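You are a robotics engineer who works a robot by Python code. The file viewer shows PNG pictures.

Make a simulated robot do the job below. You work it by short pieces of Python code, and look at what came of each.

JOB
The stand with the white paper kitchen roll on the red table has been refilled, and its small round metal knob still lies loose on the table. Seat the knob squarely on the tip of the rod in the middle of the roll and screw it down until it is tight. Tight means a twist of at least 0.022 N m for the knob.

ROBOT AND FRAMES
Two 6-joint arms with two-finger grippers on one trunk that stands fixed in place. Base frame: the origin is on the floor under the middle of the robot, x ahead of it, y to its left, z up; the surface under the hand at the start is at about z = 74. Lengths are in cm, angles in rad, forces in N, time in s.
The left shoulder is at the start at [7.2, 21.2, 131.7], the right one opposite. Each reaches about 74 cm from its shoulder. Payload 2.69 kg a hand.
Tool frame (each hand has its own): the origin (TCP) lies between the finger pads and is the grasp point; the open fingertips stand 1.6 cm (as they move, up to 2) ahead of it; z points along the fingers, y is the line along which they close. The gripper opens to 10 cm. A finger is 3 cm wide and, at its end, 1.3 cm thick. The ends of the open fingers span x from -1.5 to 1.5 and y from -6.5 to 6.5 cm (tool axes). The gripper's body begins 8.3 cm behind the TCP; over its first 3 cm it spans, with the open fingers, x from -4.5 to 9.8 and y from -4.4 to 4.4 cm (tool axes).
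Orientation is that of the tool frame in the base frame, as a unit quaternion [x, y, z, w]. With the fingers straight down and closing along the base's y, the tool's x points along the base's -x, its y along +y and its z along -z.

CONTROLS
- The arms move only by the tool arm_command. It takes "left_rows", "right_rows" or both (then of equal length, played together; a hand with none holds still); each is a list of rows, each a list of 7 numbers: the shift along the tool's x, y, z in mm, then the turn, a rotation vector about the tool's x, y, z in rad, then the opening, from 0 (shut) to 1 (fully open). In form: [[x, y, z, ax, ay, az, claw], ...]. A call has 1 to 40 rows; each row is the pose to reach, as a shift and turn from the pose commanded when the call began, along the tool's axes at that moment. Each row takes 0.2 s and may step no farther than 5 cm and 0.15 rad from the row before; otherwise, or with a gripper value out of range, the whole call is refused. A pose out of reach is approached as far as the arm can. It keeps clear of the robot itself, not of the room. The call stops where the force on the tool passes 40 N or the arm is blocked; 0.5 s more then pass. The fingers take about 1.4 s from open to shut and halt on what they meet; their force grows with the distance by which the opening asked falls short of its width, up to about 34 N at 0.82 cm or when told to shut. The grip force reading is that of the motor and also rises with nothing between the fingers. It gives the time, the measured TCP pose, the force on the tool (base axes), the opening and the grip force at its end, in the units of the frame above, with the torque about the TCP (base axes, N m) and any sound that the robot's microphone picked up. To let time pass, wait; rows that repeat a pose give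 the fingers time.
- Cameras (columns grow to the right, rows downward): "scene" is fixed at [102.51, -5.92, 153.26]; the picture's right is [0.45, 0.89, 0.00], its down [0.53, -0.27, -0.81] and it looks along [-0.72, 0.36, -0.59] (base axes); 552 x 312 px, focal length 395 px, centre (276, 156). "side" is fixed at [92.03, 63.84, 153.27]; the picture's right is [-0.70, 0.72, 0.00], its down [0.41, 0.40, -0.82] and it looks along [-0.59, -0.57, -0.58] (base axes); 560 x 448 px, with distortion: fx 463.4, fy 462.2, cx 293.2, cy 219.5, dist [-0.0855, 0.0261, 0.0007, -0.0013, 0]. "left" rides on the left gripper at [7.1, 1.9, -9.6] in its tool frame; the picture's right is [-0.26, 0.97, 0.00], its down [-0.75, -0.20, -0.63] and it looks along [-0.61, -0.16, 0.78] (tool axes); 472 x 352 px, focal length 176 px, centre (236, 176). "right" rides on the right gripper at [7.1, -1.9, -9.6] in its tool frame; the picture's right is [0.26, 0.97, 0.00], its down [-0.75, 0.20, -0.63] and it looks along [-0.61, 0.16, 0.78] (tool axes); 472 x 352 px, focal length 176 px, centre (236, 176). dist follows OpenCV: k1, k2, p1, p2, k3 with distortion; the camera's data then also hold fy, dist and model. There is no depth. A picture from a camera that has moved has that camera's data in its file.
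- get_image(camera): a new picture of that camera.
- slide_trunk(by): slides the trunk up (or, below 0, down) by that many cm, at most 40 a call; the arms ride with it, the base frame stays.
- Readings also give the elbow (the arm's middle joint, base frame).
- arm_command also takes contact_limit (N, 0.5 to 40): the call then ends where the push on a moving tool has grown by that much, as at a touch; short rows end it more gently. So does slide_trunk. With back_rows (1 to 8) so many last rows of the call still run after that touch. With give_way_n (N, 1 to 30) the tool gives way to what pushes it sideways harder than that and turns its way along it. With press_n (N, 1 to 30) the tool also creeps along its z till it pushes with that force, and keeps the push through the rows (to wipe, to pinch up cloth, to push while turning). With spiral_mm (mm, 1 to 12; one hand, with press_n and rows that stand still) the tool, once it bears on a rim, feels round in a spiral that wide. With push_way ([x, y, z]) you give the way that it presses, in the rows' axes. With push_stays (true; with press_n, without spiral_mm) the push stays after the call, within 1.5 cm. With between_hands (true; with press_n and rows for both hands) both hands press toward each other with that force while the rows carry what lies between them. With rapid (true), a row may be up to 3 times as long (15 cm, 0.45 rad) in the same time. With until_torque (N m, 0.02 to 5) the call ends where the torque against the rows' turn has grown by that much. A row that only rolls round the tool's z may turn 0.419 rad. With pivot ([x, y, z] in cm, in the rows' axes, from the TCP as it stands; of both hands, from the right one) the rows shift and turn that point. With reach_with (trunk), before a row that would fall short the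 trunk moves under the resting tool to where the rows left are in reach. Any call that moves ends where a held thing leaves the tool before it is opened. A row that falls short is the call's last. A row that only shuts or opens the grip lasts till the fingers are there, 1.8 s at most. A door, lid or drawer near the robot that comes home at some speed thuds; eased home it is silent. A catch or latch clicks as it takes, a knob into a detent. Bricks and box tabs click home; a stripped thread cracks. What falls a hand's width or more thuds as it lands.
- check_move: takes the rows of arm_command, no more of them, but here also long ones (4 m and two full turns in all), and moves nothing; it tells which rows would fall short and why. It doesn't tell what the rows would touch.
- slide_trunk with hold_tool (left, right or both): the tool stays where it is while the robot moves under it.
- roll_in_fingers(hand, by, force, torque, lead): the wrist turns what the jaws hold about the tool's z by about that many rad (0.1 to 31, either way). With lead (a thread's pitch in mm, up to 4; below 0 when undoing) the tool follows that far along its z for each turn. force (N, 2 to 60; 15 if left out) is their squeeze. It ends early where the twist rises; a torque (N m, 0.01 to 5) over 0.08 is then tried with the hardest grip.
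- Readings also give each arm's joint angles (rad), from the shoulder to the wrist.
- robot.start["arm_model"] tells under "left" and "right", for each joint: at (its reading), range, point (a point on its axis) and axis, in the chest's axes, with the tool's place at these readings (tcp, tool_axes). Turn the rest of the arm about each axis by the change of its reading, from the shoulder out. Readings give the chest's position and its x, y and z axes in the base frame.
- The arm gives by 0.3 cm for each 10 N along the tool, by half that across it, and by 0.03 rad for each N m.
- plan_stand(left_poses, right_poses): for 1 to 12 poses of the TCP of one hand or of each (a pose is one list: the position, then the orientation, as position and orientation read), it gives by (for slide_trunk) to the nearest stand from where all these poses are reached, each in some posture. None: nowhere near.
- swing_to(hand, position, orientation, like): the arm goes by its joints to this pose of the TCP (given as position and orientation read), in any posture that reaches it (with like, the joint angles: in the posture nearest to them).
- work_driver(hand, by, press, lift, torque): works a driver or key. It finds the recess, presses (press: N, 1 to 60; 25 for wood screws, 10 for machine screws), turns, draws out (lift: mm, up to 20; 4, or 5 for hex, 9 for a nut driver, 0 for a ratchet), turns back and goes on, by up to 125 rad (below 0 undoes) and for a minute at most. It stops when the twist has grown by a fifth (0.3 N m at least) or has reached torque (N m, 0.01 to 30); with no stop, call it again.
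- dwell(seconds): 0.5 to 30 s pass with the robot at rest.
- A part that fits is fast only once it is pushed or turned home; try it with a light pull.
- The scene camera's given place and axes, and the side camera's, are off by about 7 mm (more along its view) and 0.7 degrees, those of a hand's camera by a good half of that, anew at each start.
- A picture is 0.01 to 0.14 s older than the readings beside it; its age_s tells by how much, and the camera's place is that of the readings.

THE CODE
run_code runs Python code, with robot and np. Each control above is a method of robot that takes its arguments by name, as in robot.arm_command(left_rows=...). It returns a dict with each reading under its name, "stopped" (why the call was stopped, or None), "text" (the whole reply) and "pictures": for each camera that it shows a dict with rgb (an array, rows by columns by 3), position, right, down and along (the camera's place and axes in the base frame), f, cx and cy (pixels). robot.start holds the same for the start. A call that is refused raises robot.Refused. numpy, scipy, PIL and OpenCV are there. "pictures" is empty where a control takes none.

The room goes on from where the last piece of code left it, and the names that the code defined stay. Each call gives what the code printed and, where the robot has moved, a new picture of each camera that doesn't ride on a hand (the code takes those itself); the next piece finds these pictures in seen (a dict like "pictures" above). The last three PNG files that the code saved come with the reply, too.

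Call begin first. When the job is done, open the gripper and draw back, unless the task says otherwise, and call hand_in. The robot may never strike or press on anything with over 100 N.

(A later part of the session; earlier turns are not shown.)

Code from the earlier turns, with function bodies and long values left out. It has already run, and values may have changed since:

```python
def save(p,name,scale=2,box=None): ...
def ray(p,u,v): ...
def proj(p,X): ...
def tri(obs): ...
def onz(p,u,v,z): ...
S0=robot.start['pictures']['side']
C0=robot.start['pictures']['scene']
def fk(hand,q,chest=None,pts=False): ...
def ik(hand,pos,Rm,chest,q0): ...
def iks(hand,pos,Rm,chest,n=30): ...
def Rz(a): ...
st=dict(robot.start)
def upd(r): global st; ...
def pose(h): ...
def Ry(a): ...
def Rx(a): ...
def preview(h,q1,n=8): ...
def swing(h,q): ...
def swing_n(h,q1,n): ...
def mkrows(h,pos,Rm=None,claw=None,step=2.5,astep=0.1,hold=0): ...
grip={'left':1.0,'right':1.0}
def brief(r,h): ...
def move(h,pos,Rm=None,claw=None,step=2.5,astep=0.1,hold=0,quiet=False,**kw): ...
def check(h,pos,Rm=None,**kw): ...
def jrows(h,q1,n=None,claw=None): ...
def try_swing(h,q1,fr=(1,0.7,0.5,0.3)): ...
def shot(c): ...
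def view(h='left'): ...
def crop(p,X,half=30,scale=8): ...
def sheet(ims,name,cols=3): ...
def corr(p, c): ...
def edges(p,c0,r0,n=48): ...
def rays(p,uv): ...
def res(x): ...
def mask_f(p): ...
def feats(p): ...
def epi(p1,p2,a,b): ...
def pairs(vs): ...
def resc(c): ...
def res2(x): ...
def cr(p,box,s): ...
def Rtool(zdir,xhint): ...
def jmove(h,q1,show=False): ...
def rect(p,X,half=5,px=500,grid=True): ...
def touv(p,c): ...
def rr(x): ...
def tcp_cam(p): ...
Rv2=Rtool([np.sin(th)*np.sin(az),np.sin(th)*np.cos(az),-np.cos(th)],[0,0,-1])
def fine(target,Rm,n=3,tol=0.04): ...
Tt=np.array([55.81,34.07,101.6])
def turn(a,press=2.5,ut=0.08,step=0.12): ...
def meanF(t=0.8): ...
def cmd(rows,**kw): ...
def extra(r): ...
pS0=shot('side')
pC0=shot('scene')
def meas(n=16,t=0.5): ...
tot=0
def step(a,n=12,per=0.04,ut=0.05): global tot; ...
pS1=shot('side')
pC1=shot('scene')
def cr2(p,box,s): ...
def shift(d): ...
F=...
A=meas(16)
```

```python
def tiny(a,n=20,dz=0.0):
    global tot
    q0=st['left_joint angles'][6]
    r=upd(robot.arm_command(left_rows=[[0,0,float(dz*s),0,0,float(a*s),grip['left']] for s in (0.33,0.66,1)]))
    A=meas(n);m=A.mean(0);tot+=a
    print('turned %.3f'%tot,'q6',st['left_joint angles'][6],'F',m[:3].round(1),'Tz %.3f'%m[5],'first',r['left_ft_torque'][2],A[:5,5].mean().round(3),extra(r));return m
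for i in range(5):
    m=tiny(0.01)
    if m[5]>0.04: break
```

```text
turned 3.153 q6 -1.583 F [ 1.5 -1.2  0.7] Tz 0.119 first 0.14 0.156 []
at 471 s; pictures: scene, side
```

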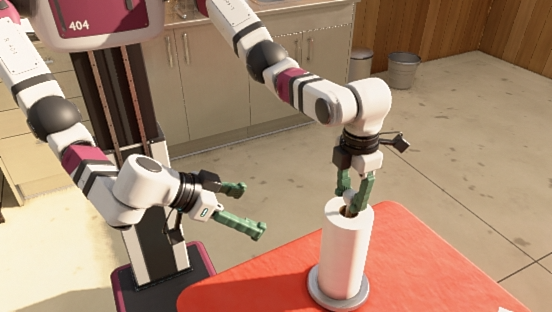

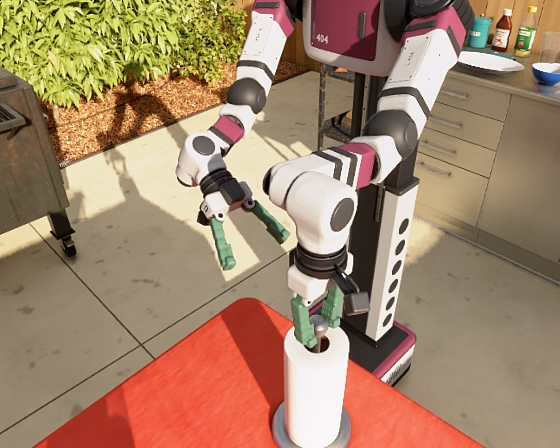

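```python
A=meas(10);print('held',A.mean(0))
cmd([[0,0,0,0,0,0,0.4],[0,0,0,0,0,0,0.55],[0,0,0,0,0,0,0.7]])
cmd([[0,0,-z,0,0,0,0.7] for z in (5,12,22,35,48,58,58)],contact_limit=5)
pE=view('right');pS2=shot('side');pC2=shot('scene')
sheet([rect(pE,Tt,4,520),rect(pS2,Tt,4,520),rect(pC2,Tt,4,520)],'r.png')
save(view(),'l.png',2)
```

```text
held [ 1.38  -1.57   0.38  -0.024 -0.011  0.086]
left t 478.0 stop None p [ 55.76  34.09 102.28] z [-0.004 -0.004 -1.   ] x [ 0.014  1.    -0.004] F [-0.5, -0.5, 0.3] w 7.05 q [0.871, 0.361, 0.0, 0.84, 0.347, -1.719, -1.583] chest 136.44
   ff 0.1 T [-0.02, 0.02, 0.02] []
left t 480.7 stop None p [ 55.83  34.12 107.95] z [-0.004 -0.004 -1.   ] x [ 0.014  1.    -0.004] F [0.1, 0.3, 0.8] w 7.05 q [0.894, 0.405, 0.0, 1.019, 0.393, -1.92, -1.534] chest 136.43
   ff 0.0 T [-0.01, 0.02, 0.04] []
at 481 s; pictures: scene, side, r.png, l.png
```

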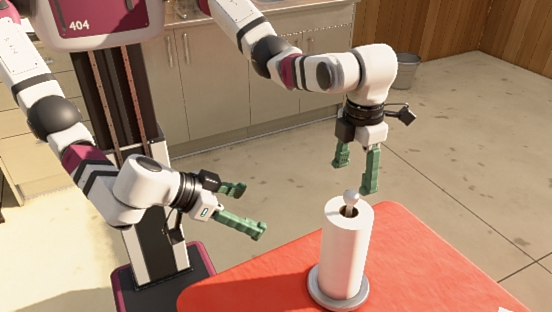

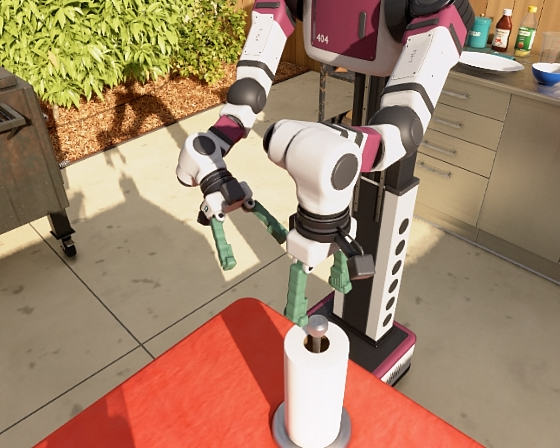

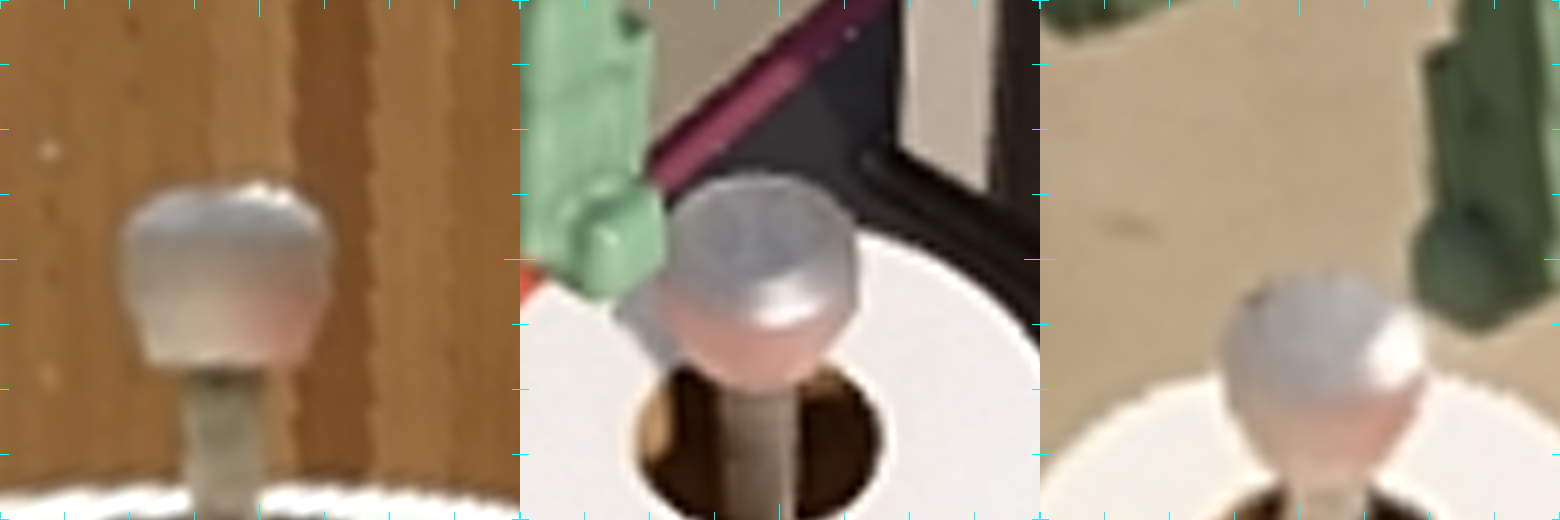

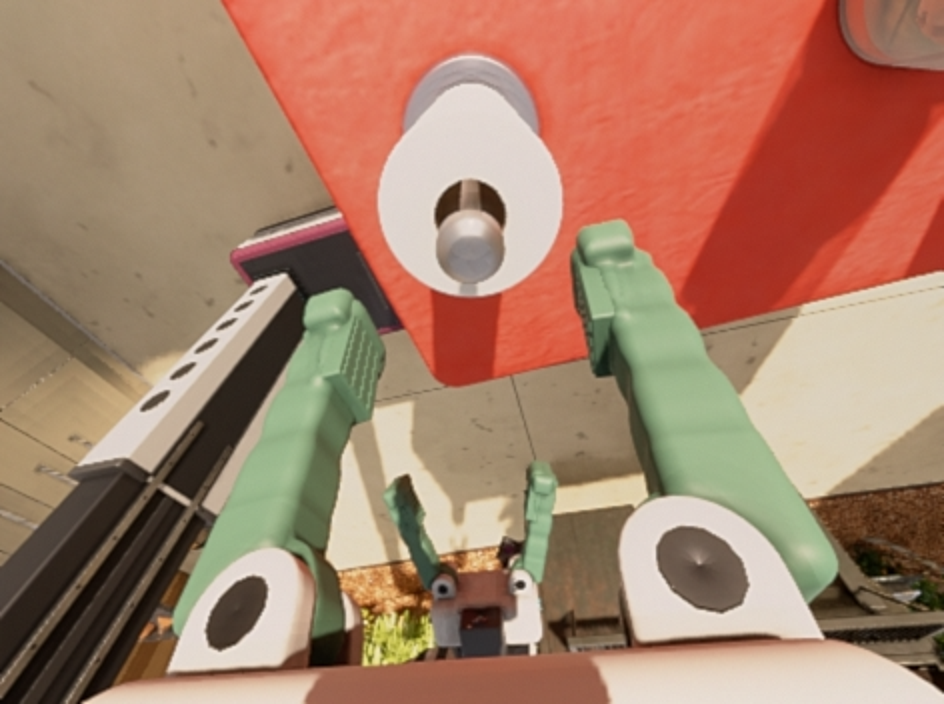

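```python
r=move('right',[48,2,106],Rv2,hold=1,contact_limit=8)
q1=np.array(st['left_joint angles']);q1[3]+=0.55;q1[5]=-1.85;q1[1]+=0.15
preview('left',q1,5)
grip['left']=1.0
jmove('left',q1)
pS3=shot('side');pC3=shot('scene')
sheet([cr(S0,(265,300,365,448),4),cr(pS3,(265,300,365,448),4),cr(C0,(295,164,395,312),4),cr(pC3,(295,164,395,312),4)],'s.png',4)
```

```text
right t 486.2 stop None p [ 47.97   2.1  106.13] z [ 0.08   0.811 -0.579] x [-0.056 -0.576 -0.815] F [-0.6, 0.0, 0.4] w 10.0 q [0.51, 0.042, 0.0, 1.23, -2.145, 1.466, 1.827] chest 136.44
0.0 tcp [ 56.  34. 108.] z [-0. -0. -1.] elbow [ 32.  29. 123.] wrist [ 56.  34. 129.]
0.25 tcp [ 58.  35. 112.] z [ 0.15  0.03 -0.99] elbow [ 32.  30. 123.] wrist [ 55.  34. 132.]
0.5 tcp [ 60.  36. 116.] z [ 0.3   0.06 -0.95] elbow [ 32.  31. 124.] wrist [ 53.  34. 136.]
0.75 tcp [ 61.  36. 121.] z [ 0.44  0.09 -0.89] elbow [ 32.  32. 124.] wrist [ 52.  34. 139.]
1.0 tcp [ 61.  36. 125.] z [ 0.57  0.11 -0.81] elbow [ 32.  32. 125.] wrist [ 49.  34. 142.]
left t 488.0 stop None p [ 60.97  36.11 125.4 ] z [ 0.567  0.114 -0.816] x [0.08  0.978 0.192] F [-0.7, 0.9, 0.4] w 9.99 q [0.894, 0.557, 0.0, 1.574, 0.394, -1.854, -1.538] chest 136.43
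at 488 s; pictures: scene, side, s.png
```

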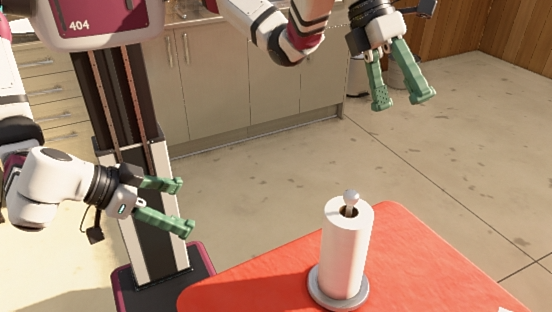

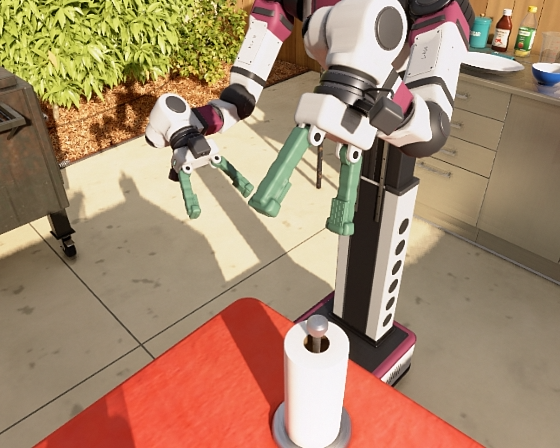

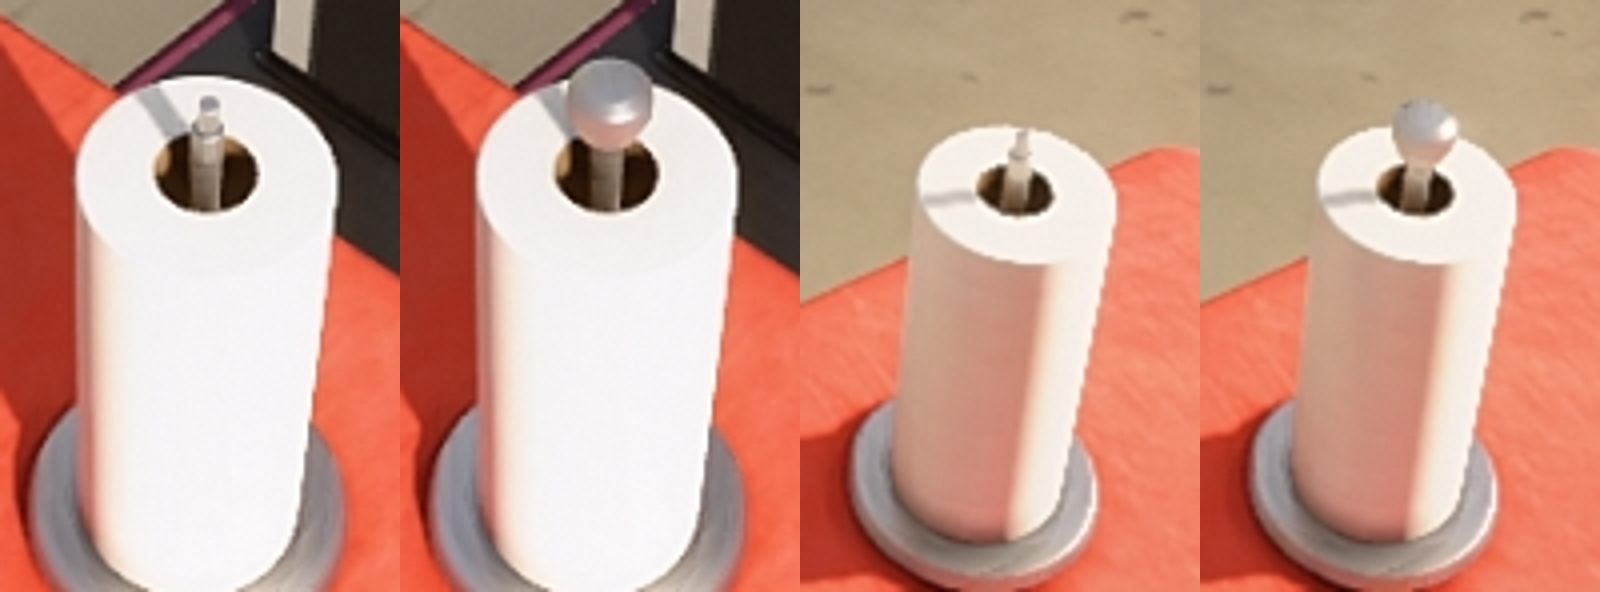

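Request:
hand_in()

```text
Handed in.
```

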